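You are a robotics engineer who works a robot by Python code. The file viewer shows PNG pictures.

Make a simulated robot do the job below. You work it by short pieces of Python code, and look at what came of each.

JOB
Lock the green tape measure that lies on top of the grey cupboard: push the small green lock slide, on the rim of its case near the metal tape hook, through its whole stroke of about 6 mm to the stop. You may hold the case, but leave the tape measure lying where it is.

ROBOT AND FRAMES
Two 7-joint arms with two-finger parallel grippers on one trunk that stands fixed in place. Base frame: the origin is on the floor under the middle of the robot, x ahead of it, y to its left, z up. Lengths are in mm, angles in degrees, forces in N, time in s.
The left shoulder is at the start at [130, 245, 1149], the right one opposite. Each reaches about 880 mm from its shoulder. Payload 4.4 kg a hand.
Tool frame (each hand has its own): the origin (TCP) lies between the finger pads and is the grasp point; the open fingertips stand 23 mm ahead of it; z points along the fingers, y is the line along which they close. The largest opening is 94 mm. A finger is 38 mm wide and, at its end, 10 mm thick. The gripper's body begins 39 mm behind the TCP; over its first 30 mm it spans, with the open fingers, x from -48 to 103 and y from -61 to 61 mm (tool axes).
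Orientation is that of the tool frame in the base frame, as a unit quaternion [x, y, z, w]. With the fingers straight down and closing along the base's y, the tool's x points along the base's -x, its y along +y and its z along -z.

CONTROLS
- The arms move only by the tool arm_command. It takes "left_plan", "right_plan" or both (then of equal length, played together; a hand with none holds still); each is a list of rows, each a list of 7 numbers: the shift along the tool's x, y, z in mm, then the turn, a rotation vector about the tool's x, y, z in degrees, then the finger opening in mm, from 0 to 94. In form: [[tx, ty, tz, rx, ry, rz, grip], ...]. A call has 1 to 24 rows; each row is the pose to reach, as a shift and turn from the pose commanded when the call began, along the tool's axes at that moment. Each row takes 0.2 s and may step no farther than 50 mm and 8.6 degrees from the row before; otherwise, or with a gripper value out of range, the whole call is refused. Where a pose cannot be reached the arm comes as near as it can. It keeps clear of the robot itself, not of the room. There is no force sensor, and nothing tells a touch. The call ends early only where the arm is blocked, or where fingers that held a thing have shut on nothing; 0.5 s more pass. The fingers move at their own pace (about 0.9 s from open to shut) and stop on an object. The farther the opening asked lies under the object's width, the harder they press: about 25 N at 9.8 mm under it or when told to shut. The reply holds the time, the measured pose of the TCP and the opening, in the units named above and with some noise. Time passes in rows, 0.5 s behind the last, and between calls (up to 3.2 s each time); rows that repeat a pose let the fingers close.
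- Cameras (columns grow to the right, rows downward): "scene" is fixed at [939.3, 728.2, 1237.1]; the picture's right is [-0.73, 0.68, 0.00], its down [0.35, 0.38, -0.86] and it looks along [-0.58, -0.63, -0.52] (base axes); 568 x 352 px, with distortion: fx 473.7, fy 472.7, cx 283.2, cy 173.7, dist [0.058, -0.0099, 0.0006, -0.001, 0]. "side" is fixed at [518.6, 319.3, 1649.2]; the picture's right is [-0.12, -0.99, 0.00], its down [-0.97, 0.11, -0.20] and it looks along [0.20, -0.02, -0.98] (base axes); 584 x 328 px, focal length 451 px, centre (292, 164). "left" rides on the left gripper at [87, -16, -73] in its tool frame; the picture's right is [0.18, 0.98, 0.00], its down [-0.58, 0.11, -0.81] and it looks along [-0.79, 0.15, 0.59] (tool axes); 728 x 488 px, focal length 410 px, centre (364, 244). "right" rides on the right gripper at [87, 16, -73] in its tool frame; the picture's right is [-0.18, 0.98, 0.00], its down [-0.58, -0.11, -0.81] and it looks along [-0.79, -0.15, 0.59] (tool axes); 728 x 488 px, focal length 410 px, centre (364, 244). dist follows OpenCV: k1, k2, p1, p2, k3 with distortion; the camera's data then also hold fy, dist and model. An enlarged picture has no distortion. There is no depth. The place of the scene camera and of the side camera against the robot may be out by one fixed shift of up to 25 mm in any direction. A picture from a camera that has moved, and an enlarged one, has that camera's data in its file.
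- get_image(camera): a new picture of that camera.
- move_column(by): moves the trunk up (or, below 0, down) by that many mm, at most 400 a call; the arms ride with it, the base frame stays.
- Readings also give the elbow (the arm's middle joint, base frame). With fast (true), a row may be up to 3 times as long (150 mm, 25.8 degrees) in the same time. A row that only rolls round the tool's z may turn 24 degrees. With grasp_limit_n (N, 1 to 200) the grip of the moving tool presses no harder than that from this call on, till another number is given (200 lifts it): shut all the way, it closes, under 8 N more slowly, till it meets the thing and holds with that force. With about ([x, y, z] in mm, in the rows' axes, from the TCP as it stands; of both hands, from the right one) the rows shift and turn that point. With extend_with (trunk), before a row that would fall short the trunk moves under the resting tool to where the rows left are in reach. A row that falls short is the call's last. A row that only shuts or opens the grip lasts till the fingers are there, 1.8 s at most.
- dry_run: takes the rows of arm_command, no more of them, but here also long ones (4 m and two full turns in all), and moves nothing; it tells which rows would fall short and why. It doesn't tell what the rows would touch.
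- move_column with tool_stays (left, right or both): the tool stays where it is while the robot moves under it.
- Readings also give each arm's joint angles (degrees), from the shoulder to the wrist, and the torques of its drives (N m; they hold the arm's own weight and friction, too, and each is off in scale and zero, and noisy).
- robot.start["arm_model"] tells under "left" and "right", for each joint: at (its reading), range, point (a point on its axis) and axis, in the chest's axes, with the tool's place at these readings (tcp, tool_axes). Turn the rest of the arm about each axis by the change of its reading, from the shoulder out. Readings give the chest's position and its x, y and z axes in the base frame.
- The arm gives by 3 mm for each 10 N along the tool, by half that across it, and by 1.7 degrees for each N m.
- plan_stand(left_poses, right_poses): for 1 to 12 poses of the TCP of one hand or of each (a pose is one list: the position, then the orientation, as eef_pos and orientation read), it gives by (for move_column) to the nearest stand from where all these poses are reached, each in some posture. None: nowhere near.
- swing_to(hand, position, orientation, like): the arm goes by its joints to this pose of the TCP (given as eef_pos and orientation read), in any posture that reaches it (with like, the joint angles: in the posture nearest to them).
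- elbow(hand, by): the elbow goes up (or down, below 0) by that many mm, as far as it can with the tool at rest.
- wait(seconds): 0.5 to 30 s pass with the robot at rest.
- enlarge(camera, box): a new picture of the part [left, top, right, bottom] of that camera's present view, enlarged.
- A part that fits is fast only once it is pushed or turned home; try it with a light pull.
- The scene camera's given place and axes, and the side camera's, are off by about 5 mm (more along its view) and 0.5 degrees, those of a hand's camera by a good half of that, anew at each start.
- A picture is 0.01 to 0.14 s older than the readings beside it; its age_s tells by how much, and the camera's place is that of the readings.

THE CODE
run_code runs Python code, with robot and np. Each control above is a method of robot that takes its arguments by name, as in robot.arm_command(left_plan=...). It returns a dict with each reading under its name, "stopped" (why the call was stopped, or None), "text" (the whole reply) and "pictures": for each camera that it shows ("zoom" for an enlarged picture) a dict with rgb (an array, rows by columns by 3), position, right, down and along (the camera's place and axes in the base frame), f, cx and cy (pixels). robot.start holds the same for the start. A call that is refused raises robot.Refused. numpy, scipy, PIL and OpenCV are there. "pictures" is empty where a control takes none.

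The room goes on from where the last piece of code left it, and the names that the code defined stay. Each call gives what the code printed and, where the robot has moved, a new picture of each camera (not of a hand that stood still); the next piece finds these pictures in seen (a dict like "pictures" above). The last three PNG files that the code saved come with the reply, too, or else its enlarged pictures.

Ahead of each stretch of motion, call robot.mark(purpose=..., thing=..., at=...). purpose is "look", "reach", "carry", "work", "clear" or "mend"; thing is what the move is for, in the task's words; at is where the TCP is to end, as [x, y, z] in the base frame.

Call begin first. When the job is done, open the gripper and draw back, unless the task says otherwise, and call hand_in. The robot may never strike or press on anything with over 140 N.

Request:
begin()

```text
The code runs in /workdir/runs/start0.
t: 0.0
left_eef_pos: [378.9, 381.1, 1016.7]
left_orientation: [0.0, 1.0, 0.0, 0.001]
left_gripper_width: 94.1
left_joint angles: [-14.5, 87.9, 39.3, 143.7, 95.1, -93.6, 49.0]
left_joint torques: [3.46, 12.67, 7.56, -1.38, -0.03, -0.07, 0.06]
left_elbow: [128.4, 618.0, 1154.2]
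right_eef_pos: [546.3, 28.5, 1008.0]
right_orientation: [0.001, 1.0, 0.0, 0.0]
right_gripper_width: 93.9
right_joint angles: [94.2, 35.4, -60.4, 109.6, -96.0, 101.6, -88.1]
right_joint torques: [23.71, 4.9, 12.55, 1.9, -0.05, -0.16, 0.04]
right_elbow: [528.7, -312.7, 1106.3]
trunk travel left (down, up): [-161.0, 227.0]
chest position: [116.1, 0.7, 1152.4]
chest axes: [[0.9436, 0.0, -0.331], [0.0, 1.0, 0.0], [0.331, 0.0, 0.9436]]
at 0 s; pictures: scene, right, left, side
```

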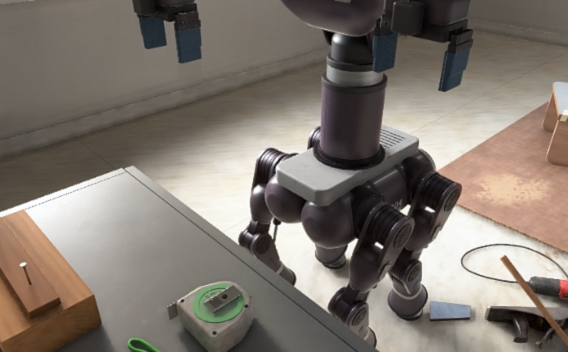

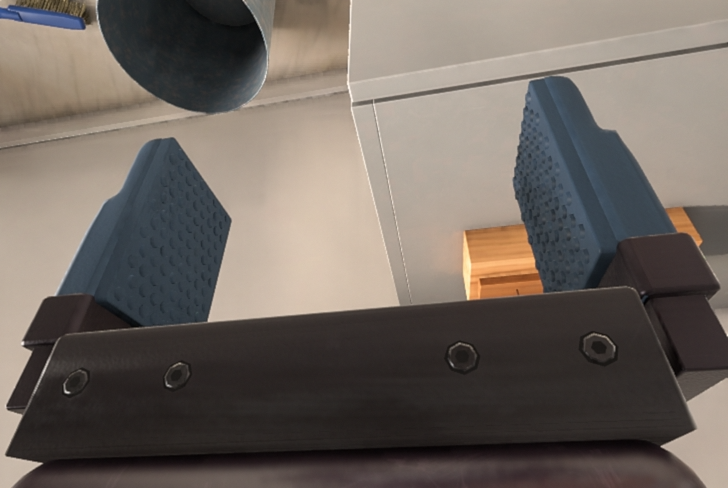

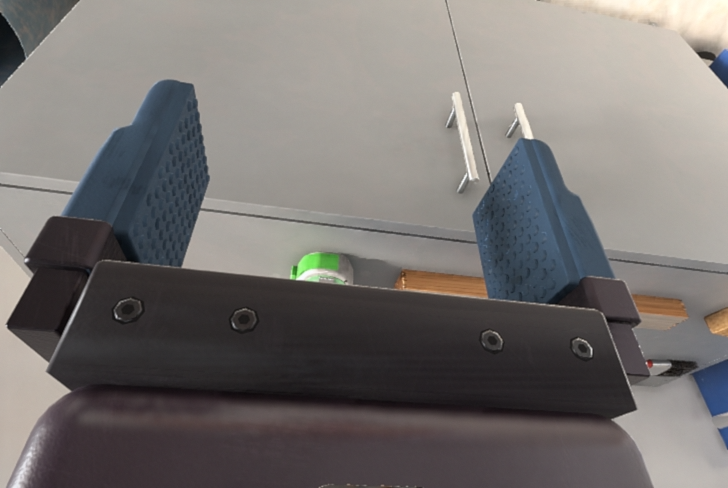

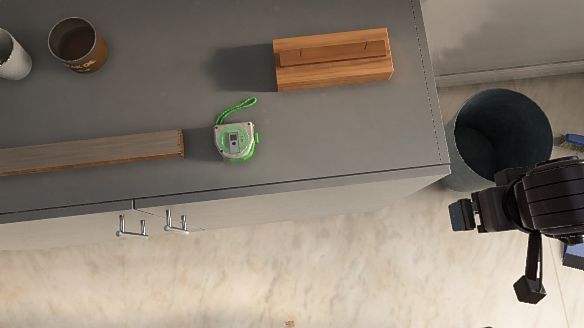

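```python
from PIL import Image
import cv2
print(robot.start.keys())
print(robot.start['arm_model'])
Z={}
def enl(cam,box,name):
    r=robot.enlarge(camera=cam,box=box)
    p=r['pictures']['zoom']; Z[name]=p
    Image.fromarray(p['rgb']).save(name+'.png')
    print(name,{k:(v if k!='rgb' else v.shape) for k,v in p.items()})
    return p
enl('side',[195,100,285,175],'side1')
enl('scene',[155,265,275,352],'scene1')
enl('left',[270,230,380,300],'left1')
```

```text
dict_keys(['stopped', 'text', 't', 'left_eef_pos', 'left_orientation', 'left_gripper_width', 'left_joint angles', 'left_joint torques', 'left_elbow', 'right_eef_pos', 'right_orientation', 'right_gripper_width', 'right_joint angles', 'right_joint torques', 'right_elbow', 'trunk travel left (down, up)', 'chest position', 'chest axes', 'pictures', 'arm_model'])
{'left': {'at': [-14.46, 87.93, 39.3, 143.73, 95.13, -93.57, 48.97], 'range': [[-66.0, 170.0], [-23.0, 147.0], [-147.0, 147.0], [2.0, 144.0], [-164.0, 164.0], [-115.0, 115.0], [-172.0, 172.0]], 'point': [[20.0, 170.8, 0.0], [14.5, 244.6, 0.7], [5.3, 356.5, -2.3], [12.2, 620.3, 4.5], [99.7, 557.9, 45.5], [240.3, 381.0, 110.3], [258.5, 381.0, 58.4]], 'axis': [[0.0, -0.9553, -0.2955], [0.9683, 0.0738, -0.2385], [0.0823, -0.9963, 0.0262], [0.431, 0.0119, -0.9023], [-0.598, 0.7526, -0.2756], [-0.7116, -0.6568, -0.2495], [-0.3308, -0.0001, 0.9437]], 'slides': [False, False, False, False, False, False, False], 'tcp': [293.9, 381.0, -42.6], 'tool_axes': [[-0.9437, -0.0003, -0.3308], [-0.0003, 1.0, -0.0001], [0.3308, 0.0001, -0.9437]]}, 'right': {'at': [94.22, 35.41, -60.37, 109.59, -95.96, 101.56, -88.12], 'range': [[-66.0, 170.0], [-23.0, 147.0], [-147.0, 147.0], [2.0, 144.0], [-164.0, 164.0], [-115.0, 115.0], [-172.0, 172.0]], 'point': [[20.0, -170.8, 0.0], [41.8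, -237.8, 22.4], [148.2, -269.1, 40.3], [403.9, -312.2, 89.8], [424.0, -202.2, 116.9], [401.3, 28.0, 158.8], [419.5, 27.9, 106.9]], 'axis': [[0.0, -0.9553, 0.2955], [0.0735, -0.2947, -0.9528], [0.9473, -0.2781, 0.1591], [-0.2181, -0.1958, 0.9561], [-0.0965, 0.9792, 0.1785], [-0.9433, -0.0327, -0.3304], [0.3306, -0.0001, -0.9438]], 'slides': [False, False, False, False, False, False, False], 'tcp': [454.9, 27.9, 6.0], 'tool_axes': [[-0.9438, 0.0, -0.3306], [0.0001, 1.0, -0.0001], [0.3306, -0.0001, -0.9438]]}}
side1 {'position': array([ 518.6,  319.3, 1649.2]), 'right': array([-0.116 , -0.9932,  0.    ]), 'down': array([-0.9735,  0.1137, -0.1983]), 'along': array([ 0.197 , -0.023 , -0.9801]), 'f': 1970.6, 'cx': 519.4, 'cy': 279.9, 'age_s': 0.037, 'rgb': (328, 584, 3)}
scene1 {'position': array([ 939.3,  728.2, 1237.1]), 'right': array([-0.7316,  0.6817,  0.    ]), 'down': array([ 0.3528,  0.3786, -0.8557]), 'along': array([-0.5833, -0.626 , -0.5175]), 'f': 1926.4, 'cx': 559.0, 'cy': -369.4, 'age_s': 0.045, 'rgb': (351, 568, 3)}
left1 {'position': array([ 291.5,  363.4, 1087.6]), 'right': array([-0.1837,  0.9829, -0.    ]), 'down': array([0.5815, 0.1087, 0.8062]), 'along': array([ 0.7925,  0.1482, -0.5916]), 'f': 2711.7, 'cx': 622.1, 'cy': 105.0, 'age_s': 0.044, 'rgb': (488, 728, 3)}
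at 0 s; pictures: side1.png, scene1.png, left1.png
```

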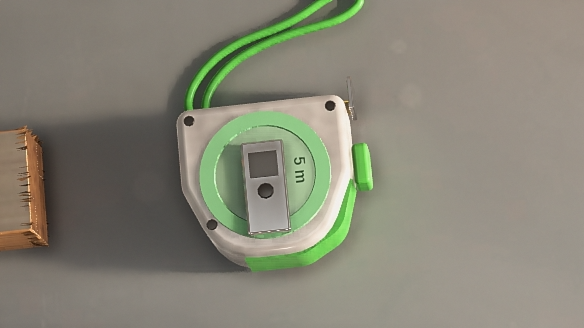

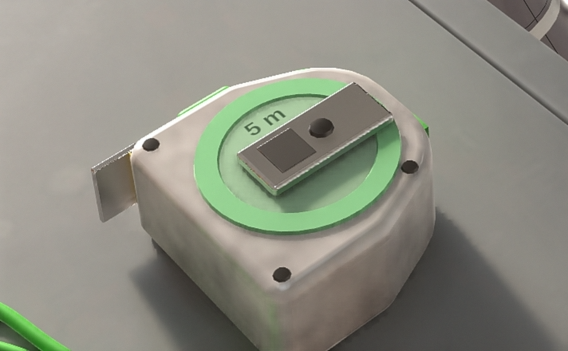

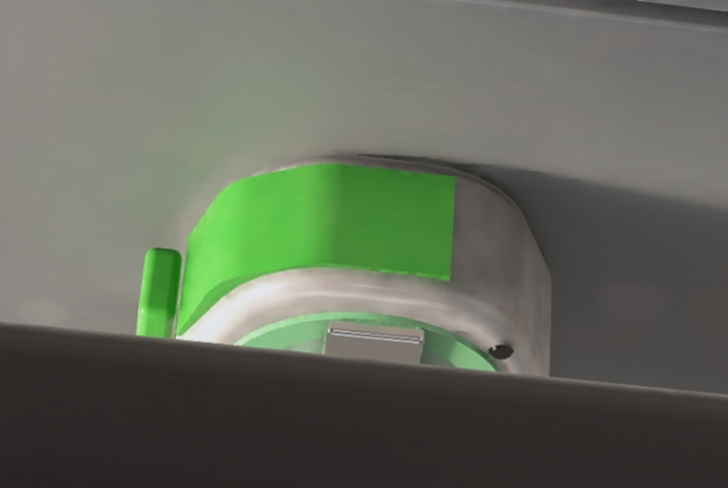

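```python
def up(name,k=2):
    p=Z[name]; im=Image.fromarray(p['rgb']); im=im.resize((im.width*k,im.height*k),Image.BICUBIC); im.save(name+'.png')
enl('side',[206,115,270,168],'side2'); up('side2')
enl('scene',[160,275,260,352],'scene2'); up('scene2')
enl('left',[275,235,365,295],'left2'); up('left2')
for k,p in robot.start['pictures'].items(): print(k,{a:b for a,b in p.items() if a!='rgb'})
```

```text
side2 {'position': array([ 518.6,  319.3, 1649.2]), 'right': array([-0.116 , -0.9932,  0.    ]), 'down': array([-0.9735,  0.1137, -0.1983]), 'along': array([ 0.197 , -0.023 , -0.9801]), 'f': 2788.5, 'cx': 626.2, 'cy': 303.2, 'age_s': 0.037, 'rgb': (328, 584, 3)}
scene2 {'position': array([ 939.3,  728.2, 1237.1]), 'right': array([-0.7316,  0.6817,  0.    ]), 'down': array([ 0.3528,  0.3786, -0.8557]), 'along': array([-0.5833, -0.626 , -0.5175]), 'f': 2177.2, 'cx': 617.5, 'cy': -463.1, 'age_s': 0.045, 'rgb': (351, 568, 3)}
left2 {'position': array([ 291.5,  363.4, 1087.6]), 'right': array([-0.1837,  0.9829, -0.    ]), 'down': array([0.5815, 0.1087, 0.8062]), 'along': array([ 0.7925,  0.1482, -0.5916]), 'f': 3314.3, 'cx': 719.9, 'cy': 74.1, 'age_s': 0.044, 'rgb': (488, 728, 3)}
scene {'position': array([ 939.3,  728.2, 1237.1]), 'right': array([-0.7316,  0.6817,  0.    ]), 'down': array([ 0.3528,  0.3786, -0.8557]), 'along': array([-0.5833, -0.626 , -0.5175]), 'f': 473.7, 'cx': 283.2, 'cy': 173.7, 'fy': 472.7, 'dist': array([ 0.058 , -0.0099,  0.0006, -0.001 ,  0.    ]), 'model': 'radial', 'age_s': 0.045}
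right {'position': array([ 460.4,   44.7, 1081.9]), 'right': array([ 1.854e-01,  9.827e-01, -1.000e-04]), 'down': array([ 0.5815, -0.1096,  0.8061]), 'along': array([ 0.7921, -0.1495, -0.5918]), 'f': 409.7, 'cx': 364.0, 'cy': 244.0, 'age_s': 0.043}
left {'position': array([ 291.5,  363.4, 1087.6]), 'right': array([-0.1837,  0.9829, -0.    ]), 'down': array([0.5815, 0.1087, 0.8062]), 'along': array([ 0.7925,  0.1482, -0.5916]), 'f': 409.7, 'cx': 364.0, 'cy': 244.0, 'age_s': 0.044}
side {'position': array([ 518.6,  319.3, 1649.2]), 'right': array([-0.116 , -0.9932,  0.    ]), 'down': array([-0.9735,  0.1137, -0.1983]), 'along': array([ 0.197 , -0.023 , -0.9801]), 'f': 450.6, 'cx': 292.0, 'cy': 164.0, 'age_s': 0.037}
at 0 s; pictures: side2.png, scene2.png, left2.png
```

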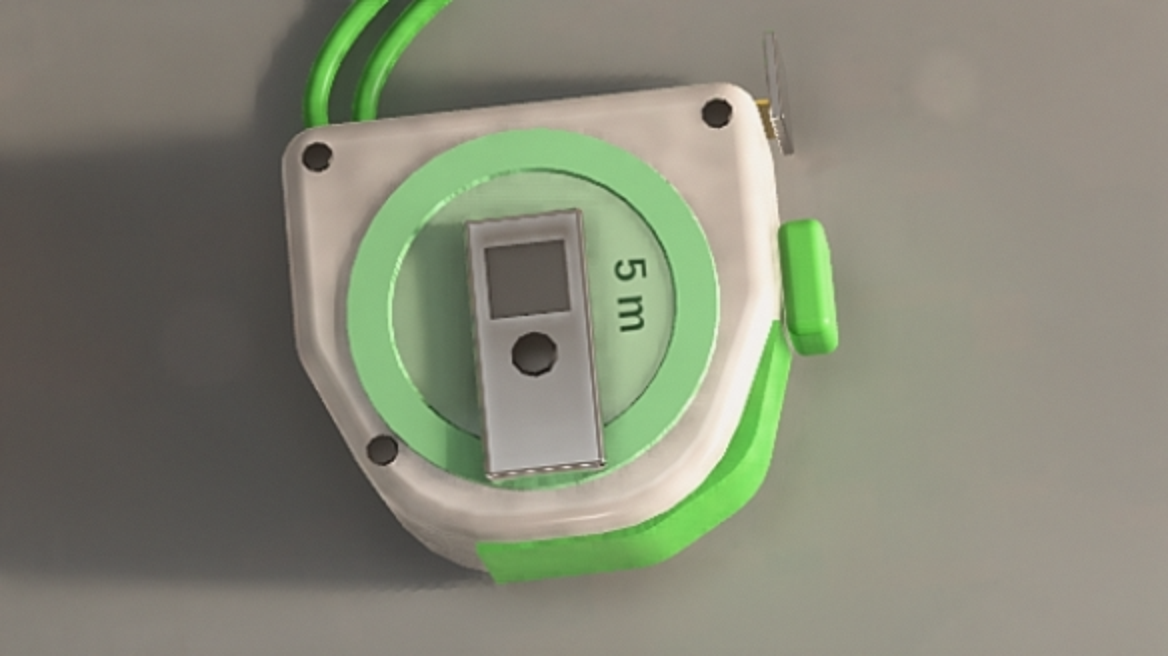

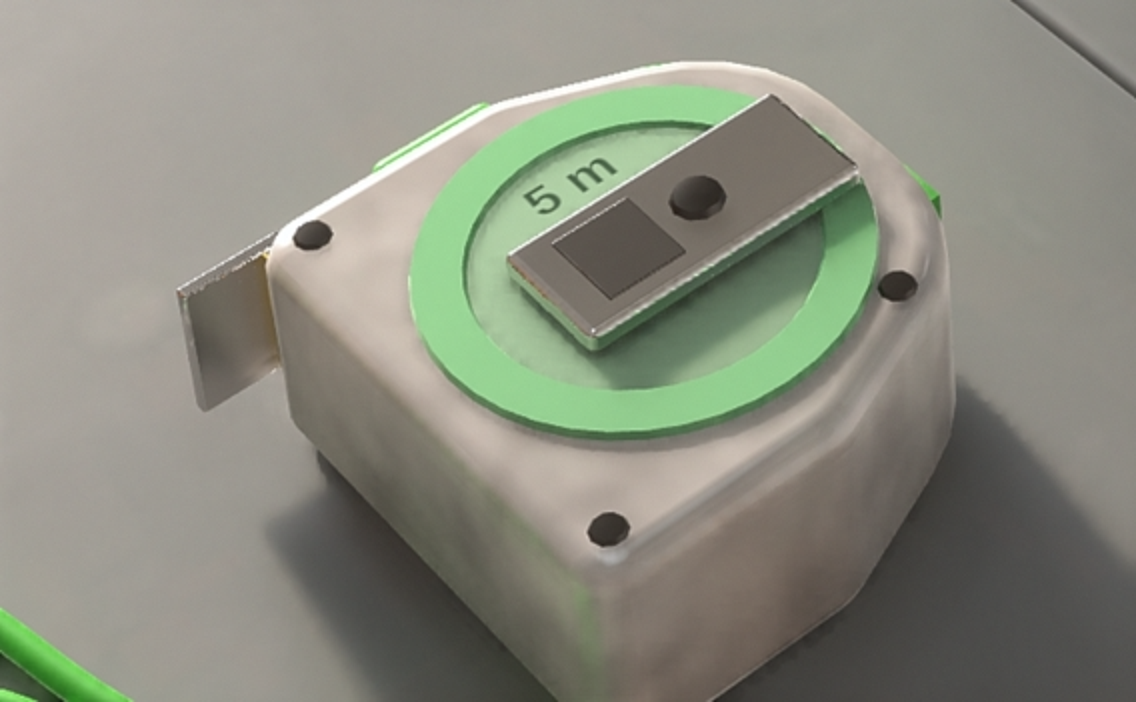

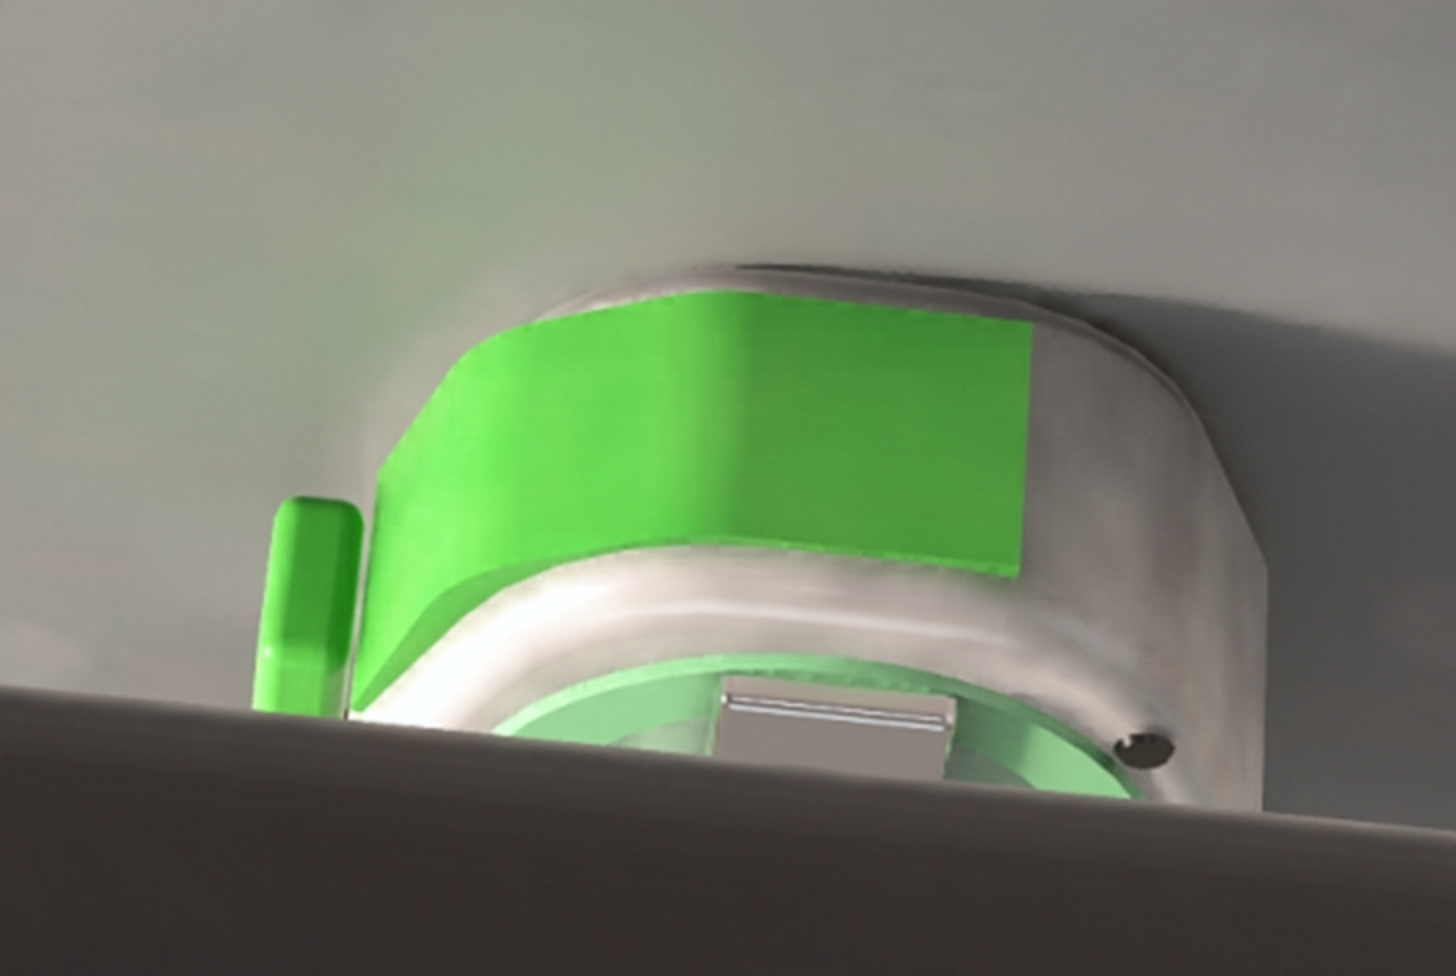

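```python
from scipy.spatial.transform import Rotation as R
np.set_printoptions(precision=1,suppress=True,linewidth=150)
def ray(p,u,v,k=1):
    # pixel coords in picture upscaled k times
    u=u/k; v=v/k
    d=p['along']+p['right']*(u-p['cx'])/p['f']+p['down']*(v-p['cy'])/p['f']
    return np.array(p['position'],float),d/np.linalg.norm(d)
def tri(rays):
    A=np.zeros((3,3));b=np.zeros(3)
    for o,d in rays:
        M=np.eye(3)-np.outer(d,d);A+=M;b+=M@o
    X=np.linalg.solve(A,b)
    return X,[round(float(np.linalg.norm(np.cross(X-o,d))),1) for o,d in rays]
def atz(r,z):
    o,d=r; return o+d*(z-o[2])/d[2]
def proj(p,X,k=1):
    q=np.array(X)-p['position']; z=q@p['along']
    return np.array([p['cx']+p['f']*(q@p['right'])/z,p['cy']+p['f']*(q@p['down'])/z])*k
S,C,L=Z['side2'],Z['scene2'],Z['left2']
pts={'screwHook':((717,113),(312,235),None),'screwBack':((317,156),(608,529),None),'screwTop':((382,450),(897,286),(1144,750)),'clipscrew':((534,353),(697,195),None),
'clipA':((604,463),(773,95),(724,700)),'clipB':((488,474),(858,166),(950,722)),'clipC':((579,211),(508,257),None),'clipD':((467,223),(594,335),None),'hookTip':((768,33),(180,291),None)}
for n,(a,b,c) in pts.items():
    print(n,tri([ray(S,*a,2),ray(C,*b,2)]), tri([ray(S,*a,2),ray(C,*b,2),ray(L,*c,2)]) if c else '')
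enl('scene',[125,0,225,75],'sceneR'); up('sceneR')
enl('scene',[360,15,490,105],'sceneL'); up('sceneL')
enl('side',[435,175,535,250],'sideR'); up('sideR')
```

```text
screwHook (array([763.7, 372.6, 842.5]), [1.8, 1.8]) 
screwBack (array([763.9, 433.1, 842.4]), [2.1, 2.1]) 
screwTop (array([717.4, 427.4, 842.9]), [2.3, 2.3]) (array([715.6, 423.5, 834.4]), [6.4, 4.0, 5.3])
clipscrew (array([728.4, 403. , 847.5]), [2.1, 2.1]) 
clipA (array([710.7, 394.6, 846.2]), [2.4, 2.4]) (array([708.8, 390.9, 838. ]), [6.2, 3.9, 4.9])
clipB (array([710.9, 411.8, 846.7]), [2.4, 2.4]) (array([708.9, 407.9, 838. ]), [6.5, 4.1, 5.2])
clipC (array([750. , 394.4, 845.7]), [1.9, 1.9]) 
clipD (array([749.9, 411.3, 845.8]), [2.1, 2.1]) 
hookTip (array([777.5, 363.9, 836.2]), [1.6, 1.6]) 
sceneR {'position': array([ 939.3,  728.2, 1237.1]), 'right': array([-0.7,  0.7,  0. ]), 'down': array([ 0.4,  0.4, -0.9]), 'along': array([-0.6, -0.6, -0.5]), 'f': 2227.2, 'cx': 787.8, 'cy': 811.9, 'age_s': 0.045, 'rgb': (351, 568, 3)}
sceneL {'position': array([ 939.3,  728.2, 1237.1]), 'right': array([-0.7,  0.7,  0. ]), 'down': array([ 0.4,  0.4, -0.9]), 'along': array([-0.6, -0.6, -0.5]), 'f': 1852.9, 'cx': -265.8, 'cy': 617.8, 'age_s': 0.045, 'rgb': (351, 568, 3)}
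sideR {'position': array([ 518.6,  319.3, 1649.2]), 'right': array([-0.1, -1. ,  0. ]), 'down': array([-1. ,  0.1, -0.2]), 'along': array([ 0.2, -0. , -1. ]), 'f': 1970.6, 'cx': -552.1, 'cy': -48.1, 'age_s': 0.037, 'rgb': (328, 584, 3)}
at 0 s; pictures: sceneR.png, sceneL.png, sideR.png
```

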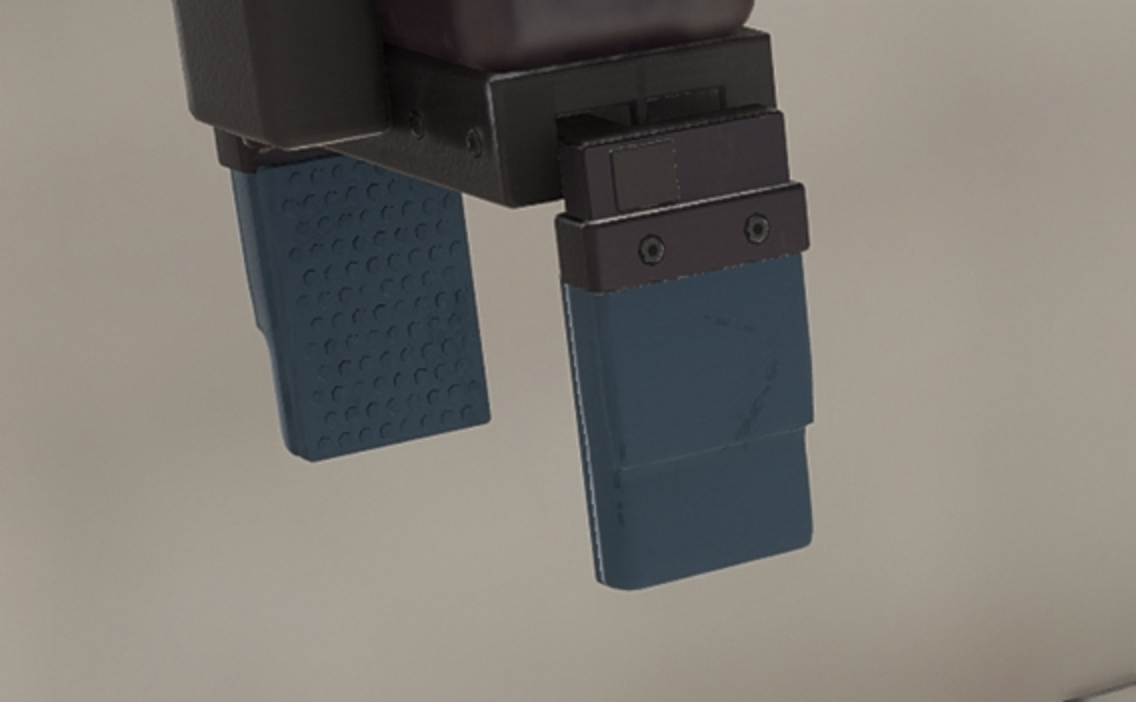

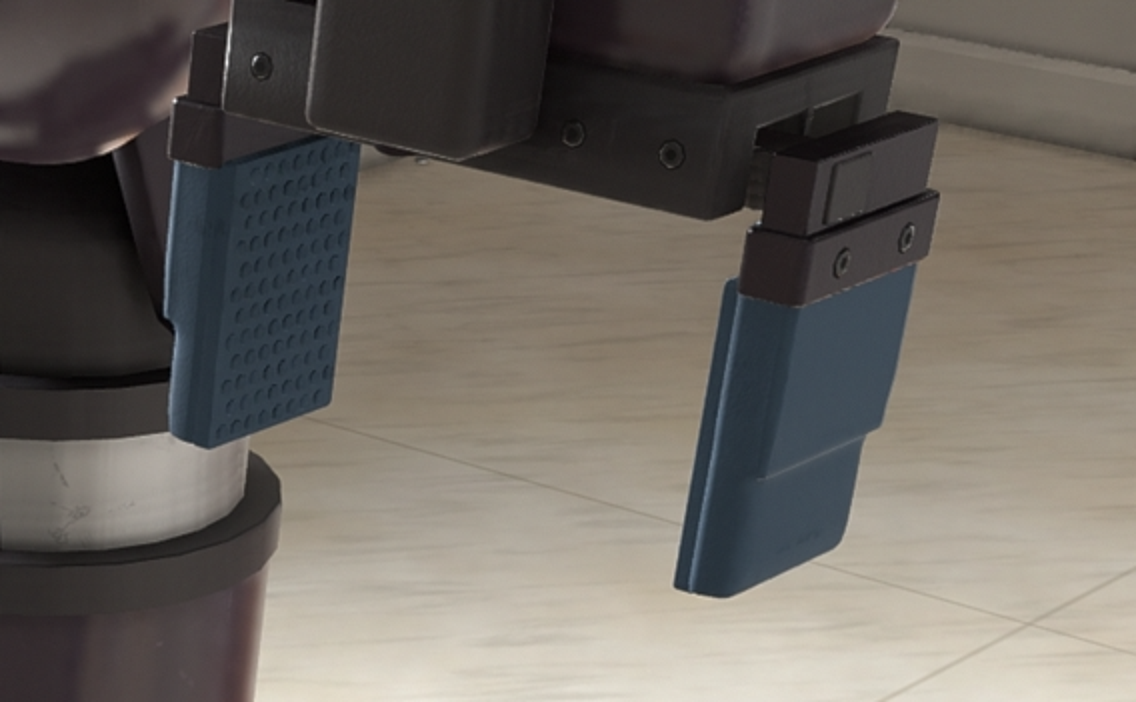

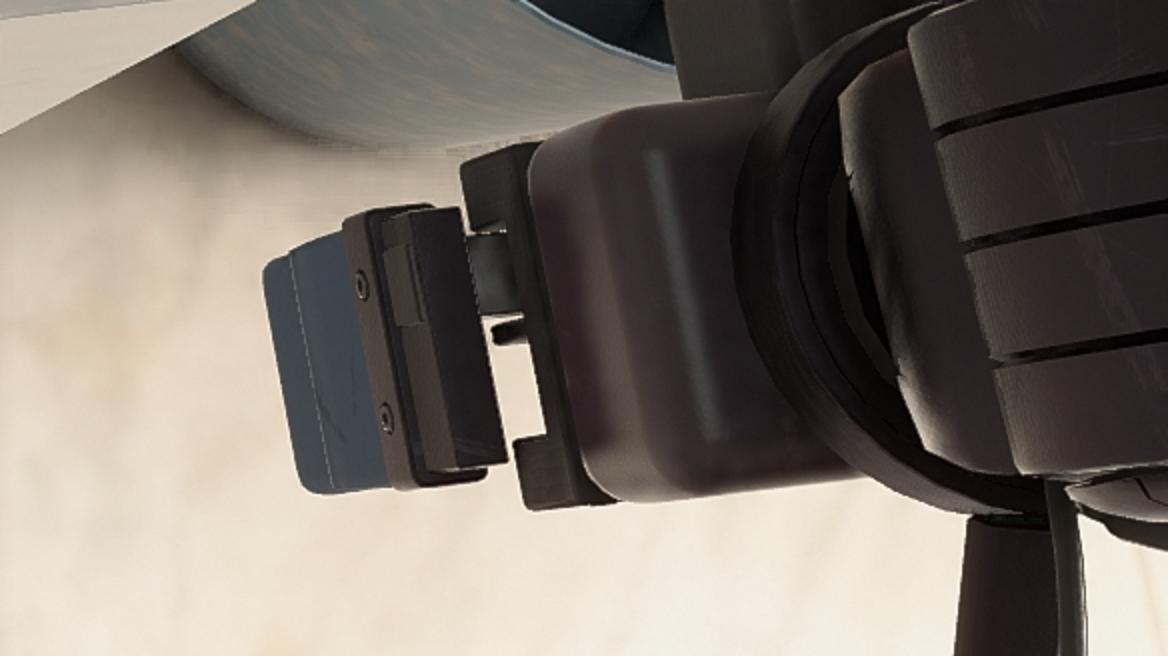

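```python
from scipy.optimize import least_squares
st=robot.start
Rp=np.array(st['right_eef_pos']);Lp=np.array(st['left_eef_pos'])
known=[('sceneR',(311,461),Rp+[19,-47,-23]),('sceneR',(491,421),Rp+[-19,-47,-23]),('sceneR',(598,581),Rp+[19,47,-23]),
('sceneL',(208,447),Lp+[19,-47,-23]),('sceneL',(331,404),Lp+[-19,-47,-23]),('sceneL',(675,587),Lp+[19,47,-23]),
('sideR',(283,378),Rp+[0,57,-23])]
for n,uv,X in known: print(n,uv,proj(Z[n],X,2))
for a,b in [((651,249),(361,285)),((757,229),(386,417))]:
    X,e=tri([ray(Z['sceneR'],*a,2),ray(Z['sideR'],*b,2)]);print(X-Rp,e)
def adj(p,dp,dr):
    q=dict(p);M=R.from_rotvec(np.radians(dr)).as_matrix()
    q['position']=p['position']+dp
    for k in('right','down','along'):q[k]=M@p[k]
    return q
obs={n:[('side2',a),('scene2',b)]+([('left2',c)] if c else []) for n,(a,b,c) in pts.items()}
obs['fs1']=[('sceneR',(651,249)),('sideR',(361,285))];obs['fs2']=[('sceneR',(757,229)),('sideR',(386,417))]
names=list(obs)
def cam(n,x):
    if n.startswith('scene'):return adj(Z[n],x[0:3]+x[3:6],x[6:9])
    if n.startswith('side'):return adj(Z[n],x[0:3]+x[9:12],x[12:15])
    return adj(Z[n],x[15:18],x[18:21])
def res(x):
    r=list(x[0:3]/12)+list(x[3:6]/4)+list(x[6:9]/.35)+list(x[9:12]/4)+list(x[12:15]/.35)+list(x[15:18]/2)+list(x[18:21]/.2)
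    for n,uv,X in known:r+=list((proj(cam(n,x),X,2)-uv)/5)
    for i,n in enumerate(names):
        X=x[21+3*i:24+3*i]
        for c,uv in obs[n]:r+=list((proj(cam(c,x),X,2)-uv)/3)
    a=x[-6:-3];b=x[-3:]; r+=[((a[0]+b[0])/2-Rp[0])/.5]
    return np.array(r)
x0=np.r_[np.zeros(21),np.concatenate([tri([ray(Z[c],*uv,2) for c,uv in obs[n]])[0] for n in names])]
s=least_squares(res,x0);xs=s.x
cov=np.linalg.inv(s.jac.T@s.jac);sd=np.sqrt(np.diag(cov))
print(s.cost,xs[:21])
for i,n in enumerate(names):print(n,xs[21+3*i:24+3*i],sd[21+3*i:24+3*i])
```

```text
sceneR (311, 461) [290.6 538. ]
sceneR (491, 421) [472.4 495.4]
sceneR (598, 581) [567.7 662.9]
sceneL (208, 447) [154.3 525.4]
sceneL (331, 404) [277.9 477.7]
sceneL (675, 587) [595.6 668.5]
sideR (283, 378) [259.5 369.3]
[ 6.8 65.2 47.8] [1.2, 1.2]
[-13.3  65.3  47.7] [1.4, 1.4]
7.264864064266479 [  1.6  -7.  -17.4   0.   -2.8  -2.2  -0.2   0.1  -0.    0.2   2.    0.2   0.2  -0.    0.1   0.7   1.1   1.7   0.1  -0.2   0.1]
screwHook [765.8 368.6 830.8] [1.3 1.3 1.7]
screwBack [766.  428.6 830.8] [1.5 1.3 1.9]
screwTop [720.  422.6 830.9] [1.4 1.2 1.6]
clipscrew [730.9 398.6 835.4] [1.3 1.2 1.7]
clipA [713.3 390.3 834.2] [1.3 1.2 1.6]
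clipB [713.3 407.1 834.3] [1.3 1.2 1.6]
clipC [752.2 390.2 833.8] [1.3 1.3 1.7]
clipD [752.1 406.9 834. ] [1.4 1.3 1.8]
hookTip [779.5 360.1 824.6] [1.3 1.3 1.7]
fs1 [ 556.4   90.4 1040.5] [0.5 0.9 0.7]
fs2 [ 536.5   90.4 1040.4] [0.5 0.9 0.7]
at 0 s; pictures: none, as the robot has not moved
```

```python
Sc,Cc,Lc=cam('side2',xs),cam('scene2',xs),cam('left2',xs)
print('green band top end',tri([ray(Sc,477,543,2),ray(Lc,1019,577,2)]))
print('green band bottom end',tri([ray(Sc,497,583,2),ray(Lc,1033,323,2)]))
print('slide top near',tri([ray(Sc,815,330,2),ray(Lc,305,655,2)]))
print('slide bottom near',tri([ray(Sc,818,354,2),ray(Lc,320,498,2)]))
print('slide top far outer',tri([ray(Sc,820,222,2),ray(Cc,375,166,2)]))
print('slide top near outer',tri([ray(Sc,832,328,2),ray(Cc,482,103,2)]))
for z in (790,795,800,805,810): print(z,'hook bottom',atz(ray(Cc,203,411,2),z),'case bottom left',atz(ray(Lc,850,270,2),z),atz(ray(Cc,850,603,2),z))
for uv in [(283,160),(298,358),(372,480),(330,125),(720,84),(775,190),(780,320),(480,540),(620,530)]: print(uv,atz(ray(Sc,*uv,2),827))
for uv in [(779,224),(822,220),(835,328),(790,333)]: print('slide',uv,atz(ray(Sc,*uv,2),822))
Z['side0']=st['pictures']['side'];Z['left0']=st['pictures']['left']
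S0=cam('side0',xs)
for n,uv,z in [('edge',(240,190),792),('edgecorner',(449,164),792),('plank',(182,130),825),('plank',(184,155),825),('block',(276,68),850),('block',(392,56),850),('block',(273,40),850),('blockbot',(278,92),792),('strap',(256,100),795)]:print(n,atz(ray(S0,*uv),z))
enl('side',[130,10,460,220],'side3');up('side3')
enl('scene',[0,150,330,352],'scene3');up('scene3')
```

```text
green band top end (array([705.6, 410.8, 825.9]), [0.2, 0.2])
green band bottom end (array([704. , 410.9, 804.1]), [0.1, 0.1])
slide top near (array([733.3, 358.7, 821.6]), [0.8, 0.8])
slide bottom near (array([733.2, 359. , 807.4]), [0.3, 0.3])
slide top far outer (array([749.7, 355.6, 821.6]), [0.1, 0.1])
slide top near outer (array([733.4, 355.4, 821.2]), [0.0, 0.0])
790 hook bottom [774.  347.9 790. ] case bottom left [719.8 398.2 790. ] [732.9 427.  790. ]
795 hook bottom [775.9 352.2 795. ] case bottom left [712.6 397.6 795. ] [735.3 430.4 795. ]
800 hook bottom [777.9 356.5 800. ] case bottom left [705.5 397.1 800. ] [737.7 433.8 800. ]
805 hook bottom [779.8 360.9 805. ] case bottom left [698.3 396.5 805. ] [740.2 437.2 805. ]
810 hook bottom [781.8 365.2 810. ] case bottom left [691.2 395.9 810. ] [742.6 440.6 810. ]
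(283, 160) [767.1 434.2 827. ]
(298, 358) [736.4 434.5 827. ]
(372, 480) [716.6 425.1 827. ]
(330, 125) [771.7 426.8 827. ]
(720, 84) [771.4 368.1 827. ]
(775, 190) [754.  361.5 827. ]
(780, 320) [734.  362.7 827. ]
(480, 540) [705.7 410.  827. ]
(620, 530) [704.8 389.3 827. ]
slide (779, 224) [750.1 361.7 822. ]
slide (822, 220) [750.  355.2 822. ]
slide (835, 328) [733.1 354.9 822. ]
slide (790, 333) [733.1 361.7 822. ]
edge [651.4 399.9 792. ]
edgecorner [655.4   0.7 792. ]
plank [770.5 493.3 825. ]
plank [722.6 492.8 825. ]
block [861.5 306.9 850. ]
block [860.3  90.1 850. ]
block [917.9 306.5 850. ]
blockbot [836.4 307.9 792. ]
strap [823.8 352.4 795. ]
side3 {'position': array([ 518.6,  319.3, 1649.2]), 'right': array([-0.1, -1. ,  0. ]), 'down': array([-1. ,  0.1, -0.2]), 'along': array([ 0.2, -0. , -1. ]), 'f': 703.8, 'cx': 287.3, 'cy': 240.5, 'age_s': 0.037, 'rgb': (328, 584, 3)}
scene3 {'position': array([ 939.3,  728.2, 1237.1]), 'right': array([-0.7,  0.7,  0. ]), 'down': array([ 0.4,  0.4, -0.9]), 'along': array([-0.6, -0.6, -0.5]), 'f': 828.0, 'cx': 485.6, 'cy': 41.4, 'age_s': 0.045, 'rgb': (351, 568, 3)}
at 0 s; pictures: side3.png, scene3.png
```

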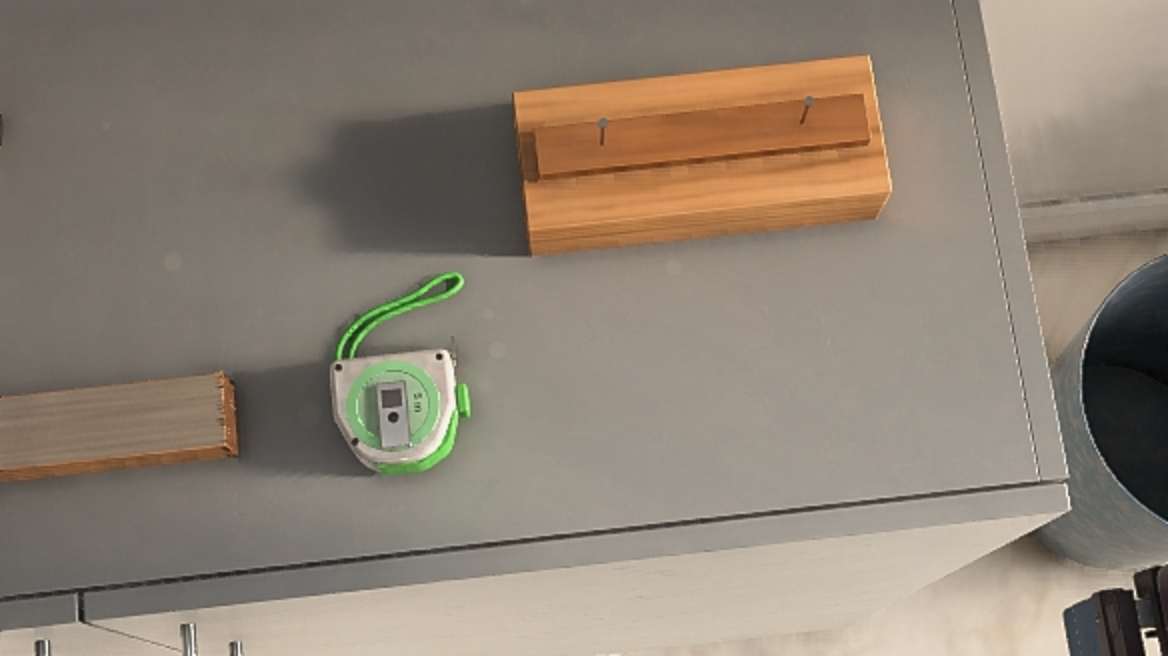

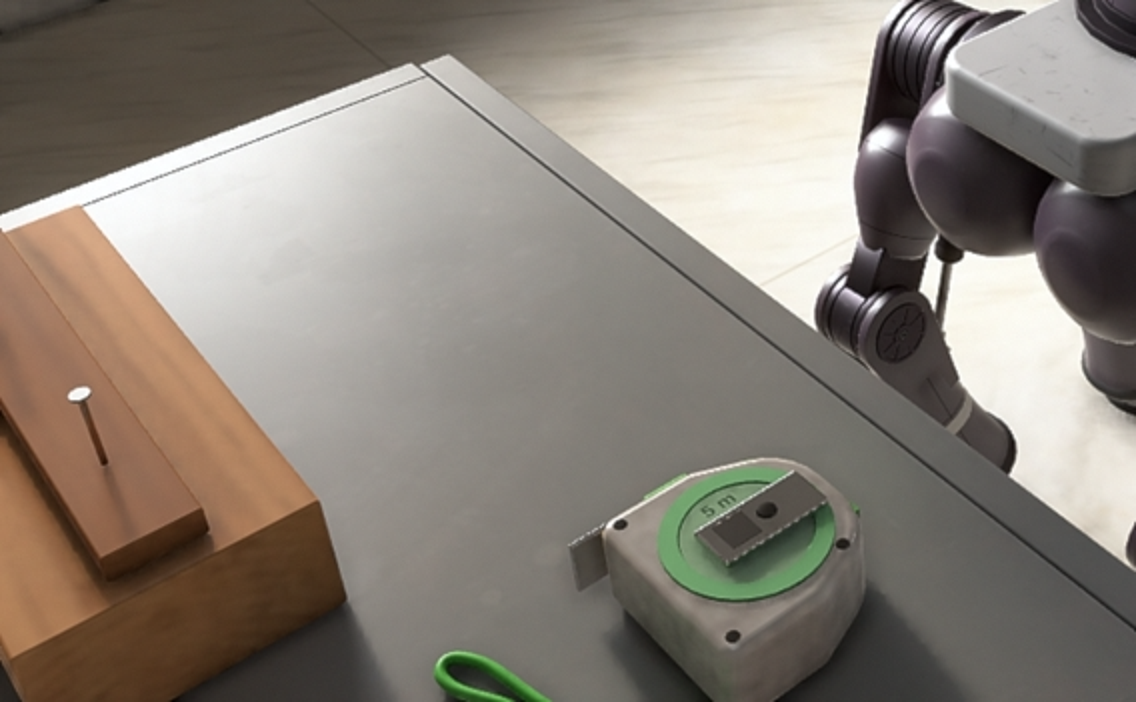

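```python
def frame(z,y):
    z=np.array(z,float);z/=np.linalg.norm(z);y=np.array(y,float);y-=z*(y@z);y/=np.linalg.norm(y)
    return R.from_matrix(np.c_[np.cross(y,z),y,z])
def rframe(az,el):
    a,e=np.radians([az,el]);return frame([np.cos(a)*np.cos(e),np.sin(a)*np.cos(e),-np.sin(e)],[np.sin(a),-np.cos(a),0])
S3,C3=cam('side3',xs),cam('scene3',xs)
print('corner',tri([ray(S3,1068,484,2),ray(C3,448,55,2)]),'blockbot',tri([ray(S3,532,256,2),ray(C3,346,598,2)]),'blocktop',tri([ray(S3,528,227,2),ray(C3,318,499,2)]),'nail',tri([ray(S3,603,123,2),ray(C3,79,395,2)]))
for az in (20,45,70,90):
  for el in (20,35,50,70,90):
    Rr=rframe(az,el);p=np.array([738,355,815])-Rr.apply([0,0,23])
    r=robot.plan_stand(right_poses=[list(p)+list(Rr.as_quat())])
    print(az,el,r['text'][:200])
```

```text
corner (array([646.3,   7.6, 803.4]), [6.3, 6.3]) blockbot (array([833.9, 307.1, 799.2]), [0.3, 0.3]) blocktop (array([834.7, 308.1, 844.6]), [0.2, 0.2]) nail (array([878.5, 258.5, 881.1]), [0.4, 0.4])
20 20 by: None
20 35 by: None
20 50 by: None
20 70 by: None
20 90 by: None
45 20 by: -100.0
45 35 by: -100.0
45 50 by: None
45 70 by: None
45 90 by: None
70 20 by: -100.0
70 35 by: -100.0
70 50 by: -100.0
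70 70 by: None
70 90 by: None
90 20 by: -100.0
90 35 by: -100.0
90 50 by: None
90 70 by: None
90 90 by: None
at 0 s; pictures: scene, side
```

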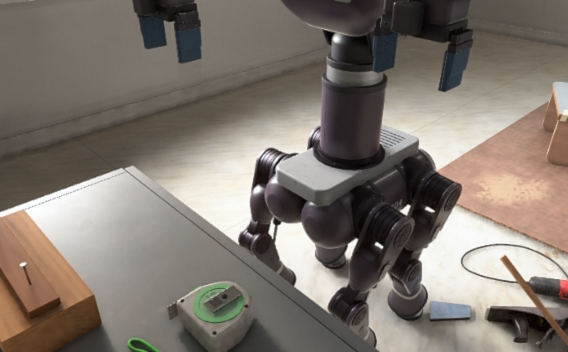

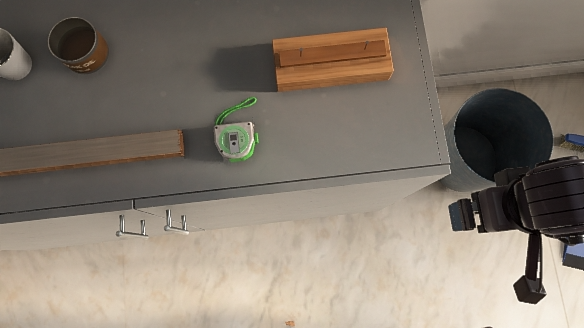

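```python
def rfr(az,el):
    a,e=np.radians([az,el]);z=np.array([np.cos(a)*np.cos(e),np.sin(a)*np.cos(e),-np.sin(e)]);x=np.array([-np.sin(a),np.cos(a),0])
    return R.from_matrix(np.c_[x,np.cross(z,x),z])
def lfr(phi,s=-1):
    f=np.radians(phi);return frame([0,-np.sin(f),-np.cos(f)],[s,0,0])
def P7(p,r):return [float(v) for v in list(p)+list(r.as_quat())]
for az,el in [(85,35),(85,40),(80,38),(90,38)]:
    out=[]
    for ex in (-40,-20,0,10,20,30,40,60):
        Rr=rfr(az,el);p=np.array([740+ex*.7,361+ex*.7,819])-Rr.apply([-19,10,23])
        out.append((ex,robot.plan_stand(right_poses=[P7(p,Rr)])['by']))
    print(az,el,out)
for s_ in(-1,1):
  for phi in(0,15,30,40):
    out=[]
    for ex in(0,20,40,60):
        Rl=lfr(phi,s_);p=np.array([738+ex,389,815])-Rl.apply([0,0,23])
        out.append((ex,robot.plan_stand(left_poses=[P7(p,Rl)])['by']))
    print(s_,phi,out)
```

```text
85 35 [(-40, -100.0), (-20, -100.0), (0, -100.0), (10, -100.0), (20, -100.0), (30, -100.0), (40, None), (60, None)]
85 40 [(-40, -100.0), (-20, -100.0), (0, -100.0), (10, -100.0), (20, -100.0), (30, None), (40, None), (60, None)]
80 38 [(-40, -100.0), (-20, -100.0), (0, -100.0), (10, -100.0), (20, -100.0), (30, -100.0), (40, None), (60, None)]
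90 38 [(-40, -100.0), (-20, -100.0), (0, -100.0), (10, -100.0), (20, -100.0), (30, None), (40, None), (60, None)]
-1 0 [(0, -100.0), (20, -100.0), (40, -100.0), (60, -100.0)]
-1 15 [(0, -100.0), (20, -100.0), (40, -100.0), (60, -100.0)]
-1 30 [(0, -100.0), (20, -100.0), (40, -100.0), (60, -100.0)]
-1 40 [(0, -100.0), (20, -100.0), (40, -100.0), (60, -100.0)]
1 0 [(0, -100.0), (20, -100.0), (40, -100.0), (60, -100.0)]
1 15 [(0, -100.0), (20, -100.0), (40, -100.0), (60, -100.0)]
1 30 [(0, -100.0), (20, -100.0), (40, -100.0), (60, -100.0)]
1 40 [(0, -100.0), (20, -100.0), (40, -100.0), (60, -100.0)]
at 0 s; pictures: scene, side
```

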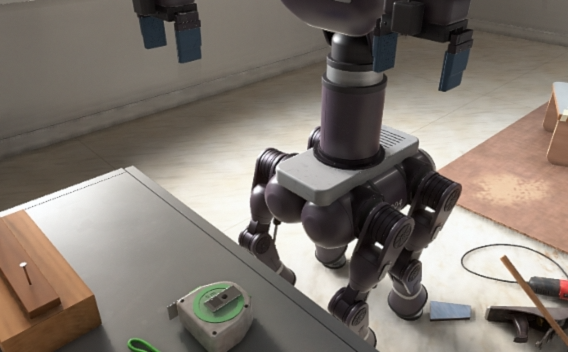

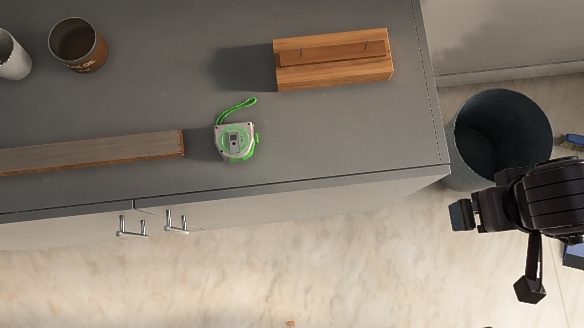

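```python
robot.mark(purpose='reach',thing='green tape measure',at=[738,400,835])
r=robot.move_column(by=-100);print(r['text']);last=r
```

```text
t: 1.8
left_eef_pos: [392.8, 381.2, 841.0]
left_orientation: [-0.002, 0.988, -0.001, -0.156]
left_gripper_width: 94.1
left_joint angles: [-42.1, 93.2, 62.4, 144.1, 96.3, -82.4, 47.6]
left_joint torques: [0.87, 1.58, 6.62, 0.0, 0.14, -0.23, 0.01]
left_elbow: [217.5, 612.4, 1112.1]
right_eef_pos: [545.7, 28.1, 911.8]
right_orientation: [0.001, 1.0, 0.001, 0.002]
right_gripper_width: 93.9
right_joint angles: [111.4, 38.3, -57.3, 122.8, -94.4, 107.6, -73.9]
right_joint torques: [21.09, 2.92, 11.24, 1.35, -0.17, -0.22, 0.02]
right_elbow: [608.1, -299.7, 970.3]
trunk travel left (down, up): [-61.0, 327.0]
chest position: [194.4, -1.2, 1050.4]
chest axes: [[0.7703, 0.0, -0.6377], [0.0, 1.0, 0.0001], [0.6377, -0.0001, 0.7703]]
the left hand was carried 14.0 mm aside
at 2 s; pictures: scene, right, left, side
```

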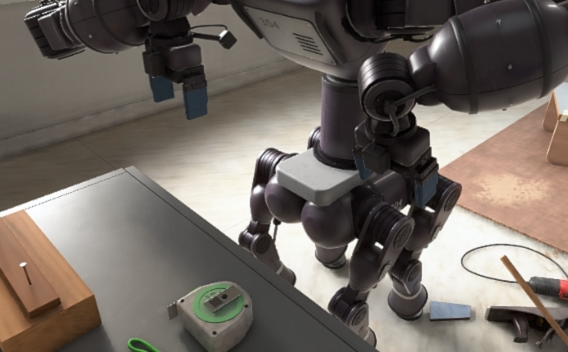

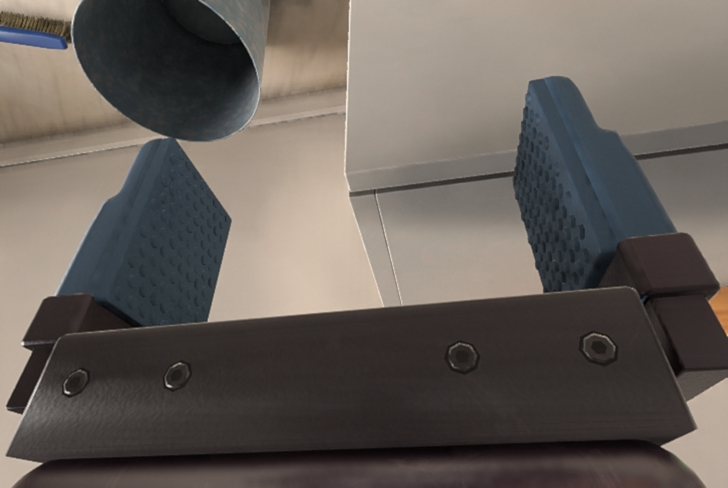

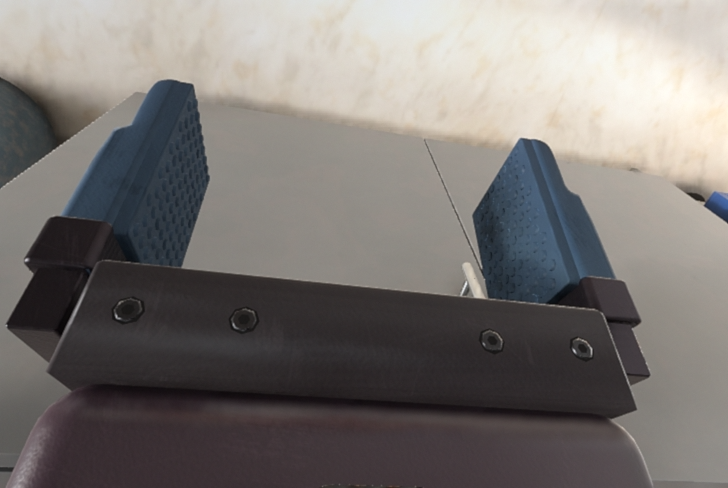

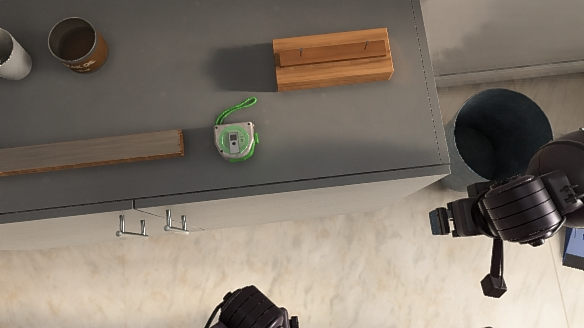

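```python
from scipy.spatial.transform import Slerp
def pose(r,h):return np.array(r[h+'_eef_pos'],float),R.from_quat(r[h+'_orientation'])
cmd={h:pose(last,h) for h in('left','right')}
def rows(h,way):
    p0,r0=cmd[h]
    return [[float(v) for v in list(r0.inv().apply(p-p0))+list((r0.inv()*r).as_rotvec(degrees=True))+[g]] for p,r,g in way]
def ease(n):
    t=np.arange(1,n+1)/n;return 0.35*t+0.65*(3*t*t-2*t**3)
def path(h,p1,r1,g0,g1,n,via=None):
    p0,r0=cmd[h];sl=Slerp([0,1],R.concatenate([r0,r1]));via=(p0+p1)/2 if via is None else np.array(via,float)
    return [((1-t)**2*p0+2*t*(1-t)*via+t*t*p1,sl(min(t,1)),g0+(g1-g0)*min(t,1)) for t in ease(n)]
def go(left=None,right=None,dry=False,**kw):
    global last
    a={}
    if left:a['left_plan']=rows('left',left)
    if right:a['right_plan']=rows('right',right)
    if dry:
        r=robot.dry_run(**a);print(r['text']);return r
    r=robot.arm_command(**a,**kw);last=r;print(r['text'],r['stopped'])
    for h,w in(('left',left),('right',right)):
        if w:
            cmd[h]=(w[-1][0],w[-1][1]);p,q=pose(r,h);print(h,'err',p-cmd[h][0],(q*cmd[h][1].inv()).as_rotvec(degrees=True))
    return r
Rl=lfr(30);Lg=np.array([738,389,815.])-Rl.apply([0,0,23]);Lpre=Lg-Rl.apply([0,0,58])
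Rr=rfr(85,37);Rpre=np.array([722,325,848.])-Rr.apply([-19,10,23]);Rend=np.array([742,361,819.])-Rr.apply([-19,10,23])
print(Lg,Lpre,Rpre,Rend)
wl=path('left',Lpre,Rl,94,94,17,via=[590,440,960]);wr=path('right',Rpre,Rr,94,0,17,via=[650,170,915])
for h,w in(('left',wl),('right',wr)):
    ww=[cmd[h]+(0,)]+w
    print(max(np.linalg.norm(a[0]-b[0]) for a,b in zip(ww,ww[1:])),max(np.degrees((a[1].inv()*b[1]).magnitude()) for a,b in zip(ww,ww[1:])))
for p,r_,g in wl:print(p,min((p+r_.apply([a,b,23]))[2] for a in(-19,19) for b in(-57,57)).round())
go(wl+[(Lg,Rl,94)]*2,wr+[(Rpre,Rr,0),(Rend,Rr,0)],dry=True)
```

```text
[738.  400.5 834.9] [738.  429.5 885.1] [700.9 302.4 853.9] [720.9 338.4 824.9]
28.482375983064923 7.03851276538395
24.98560458867473 4.13398589206638
[403.4 384.3 847.3] 819.0
[418.6 388.7 855.9] 827.0
[437.6 393.8 865.9] 837.0
[459.7 399.5 876.4] 847.0
[484.1 405.3 886.7] 857.0
[510.1 410.9 896.1] 866.0
[537.  416.1 903.8] 873.0
[564.2 420.7 909.5] 878.0
[591.1 424.5 913. ] 882.0
[617.1 427.3 914. ] 883.0
[641.7 429.4 912.9] 882.0
[664.6 430.6 909.8] 879.0
[685.2 431.1 905.3] 875.0
[703.2 431.  899.8] 870.0
[718.2 430.6 894.2] 864.0
[730.  430.  889.1] 859.0
[738.  429.5 885.1] 856.0
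every row is in reach
at 2 s; pictures: scene, side
```

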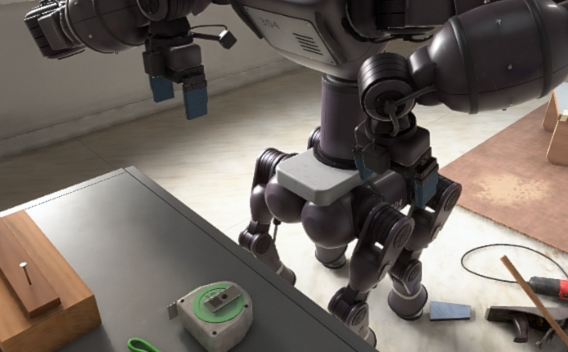

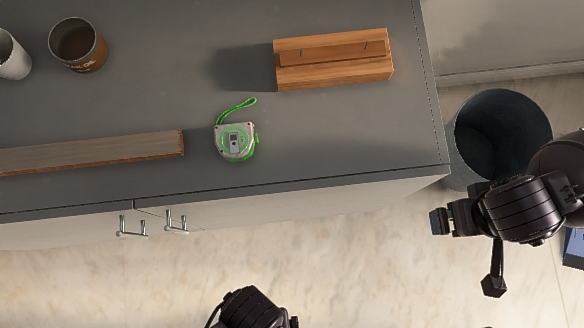

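```python
robot.mark(purpose='reach',thing='green tape measure',at=[float(v) for v in Lpre])
r=go(wl,wr)
```

```text
t: 5.7
left_eef_pos: [740.7, 428.2, 881.8]
left_orientation: [-0.683, 0.683, -0.177, -0.186]
left_gripper_width: 94.1
left_joint angles: [-42.2, 126.3, 62.4, 77.4, 143.3, -67.5, 88.8]
left_joint torques: [15.72, -2.02, 8.49, -3.75, 0.37, 0.0, 0.09]
left_elbow: [417.8, 542.2, 1133.1]
right_eef_pos: [702.2, 303.1, 849.5]
right_orientation: [0.038, 0.894, 0.447, 0.016]
right_gripper_width: 0.0
right_joint angles: [105.5, 12.6, -55.2, 73.6, -110.7, 49.8, -103.2]
right_joint torques: [26.32, 0.39, 11.21, 5.94, -0.01, -0.8, 0.06]
right_elbow: [576.1, -147.8, 891.7]
left joints allow a turn about the tool's z of: [260.0, -90.0]
right joints allow a turn about the tool's z of: [200.0, -70.0]
trunk travel left (down, up): [-61.0, 327.0]
chest position: [196.5, 0.7, 1051.0]
chest axes: [[0.7692, 0.0001, -0.639], [0.0, 1.0, 0.0001], [0.639, -0.0001, 0.7692]] None
left err [ 2.7 -1.3 -3.3] [ 0.2  0.7 -0.2]
right err [ 1.3  0.7 -4.4] [0.1 0.3 0.3]
at 6 s; pictures: scene, right, left, side
```

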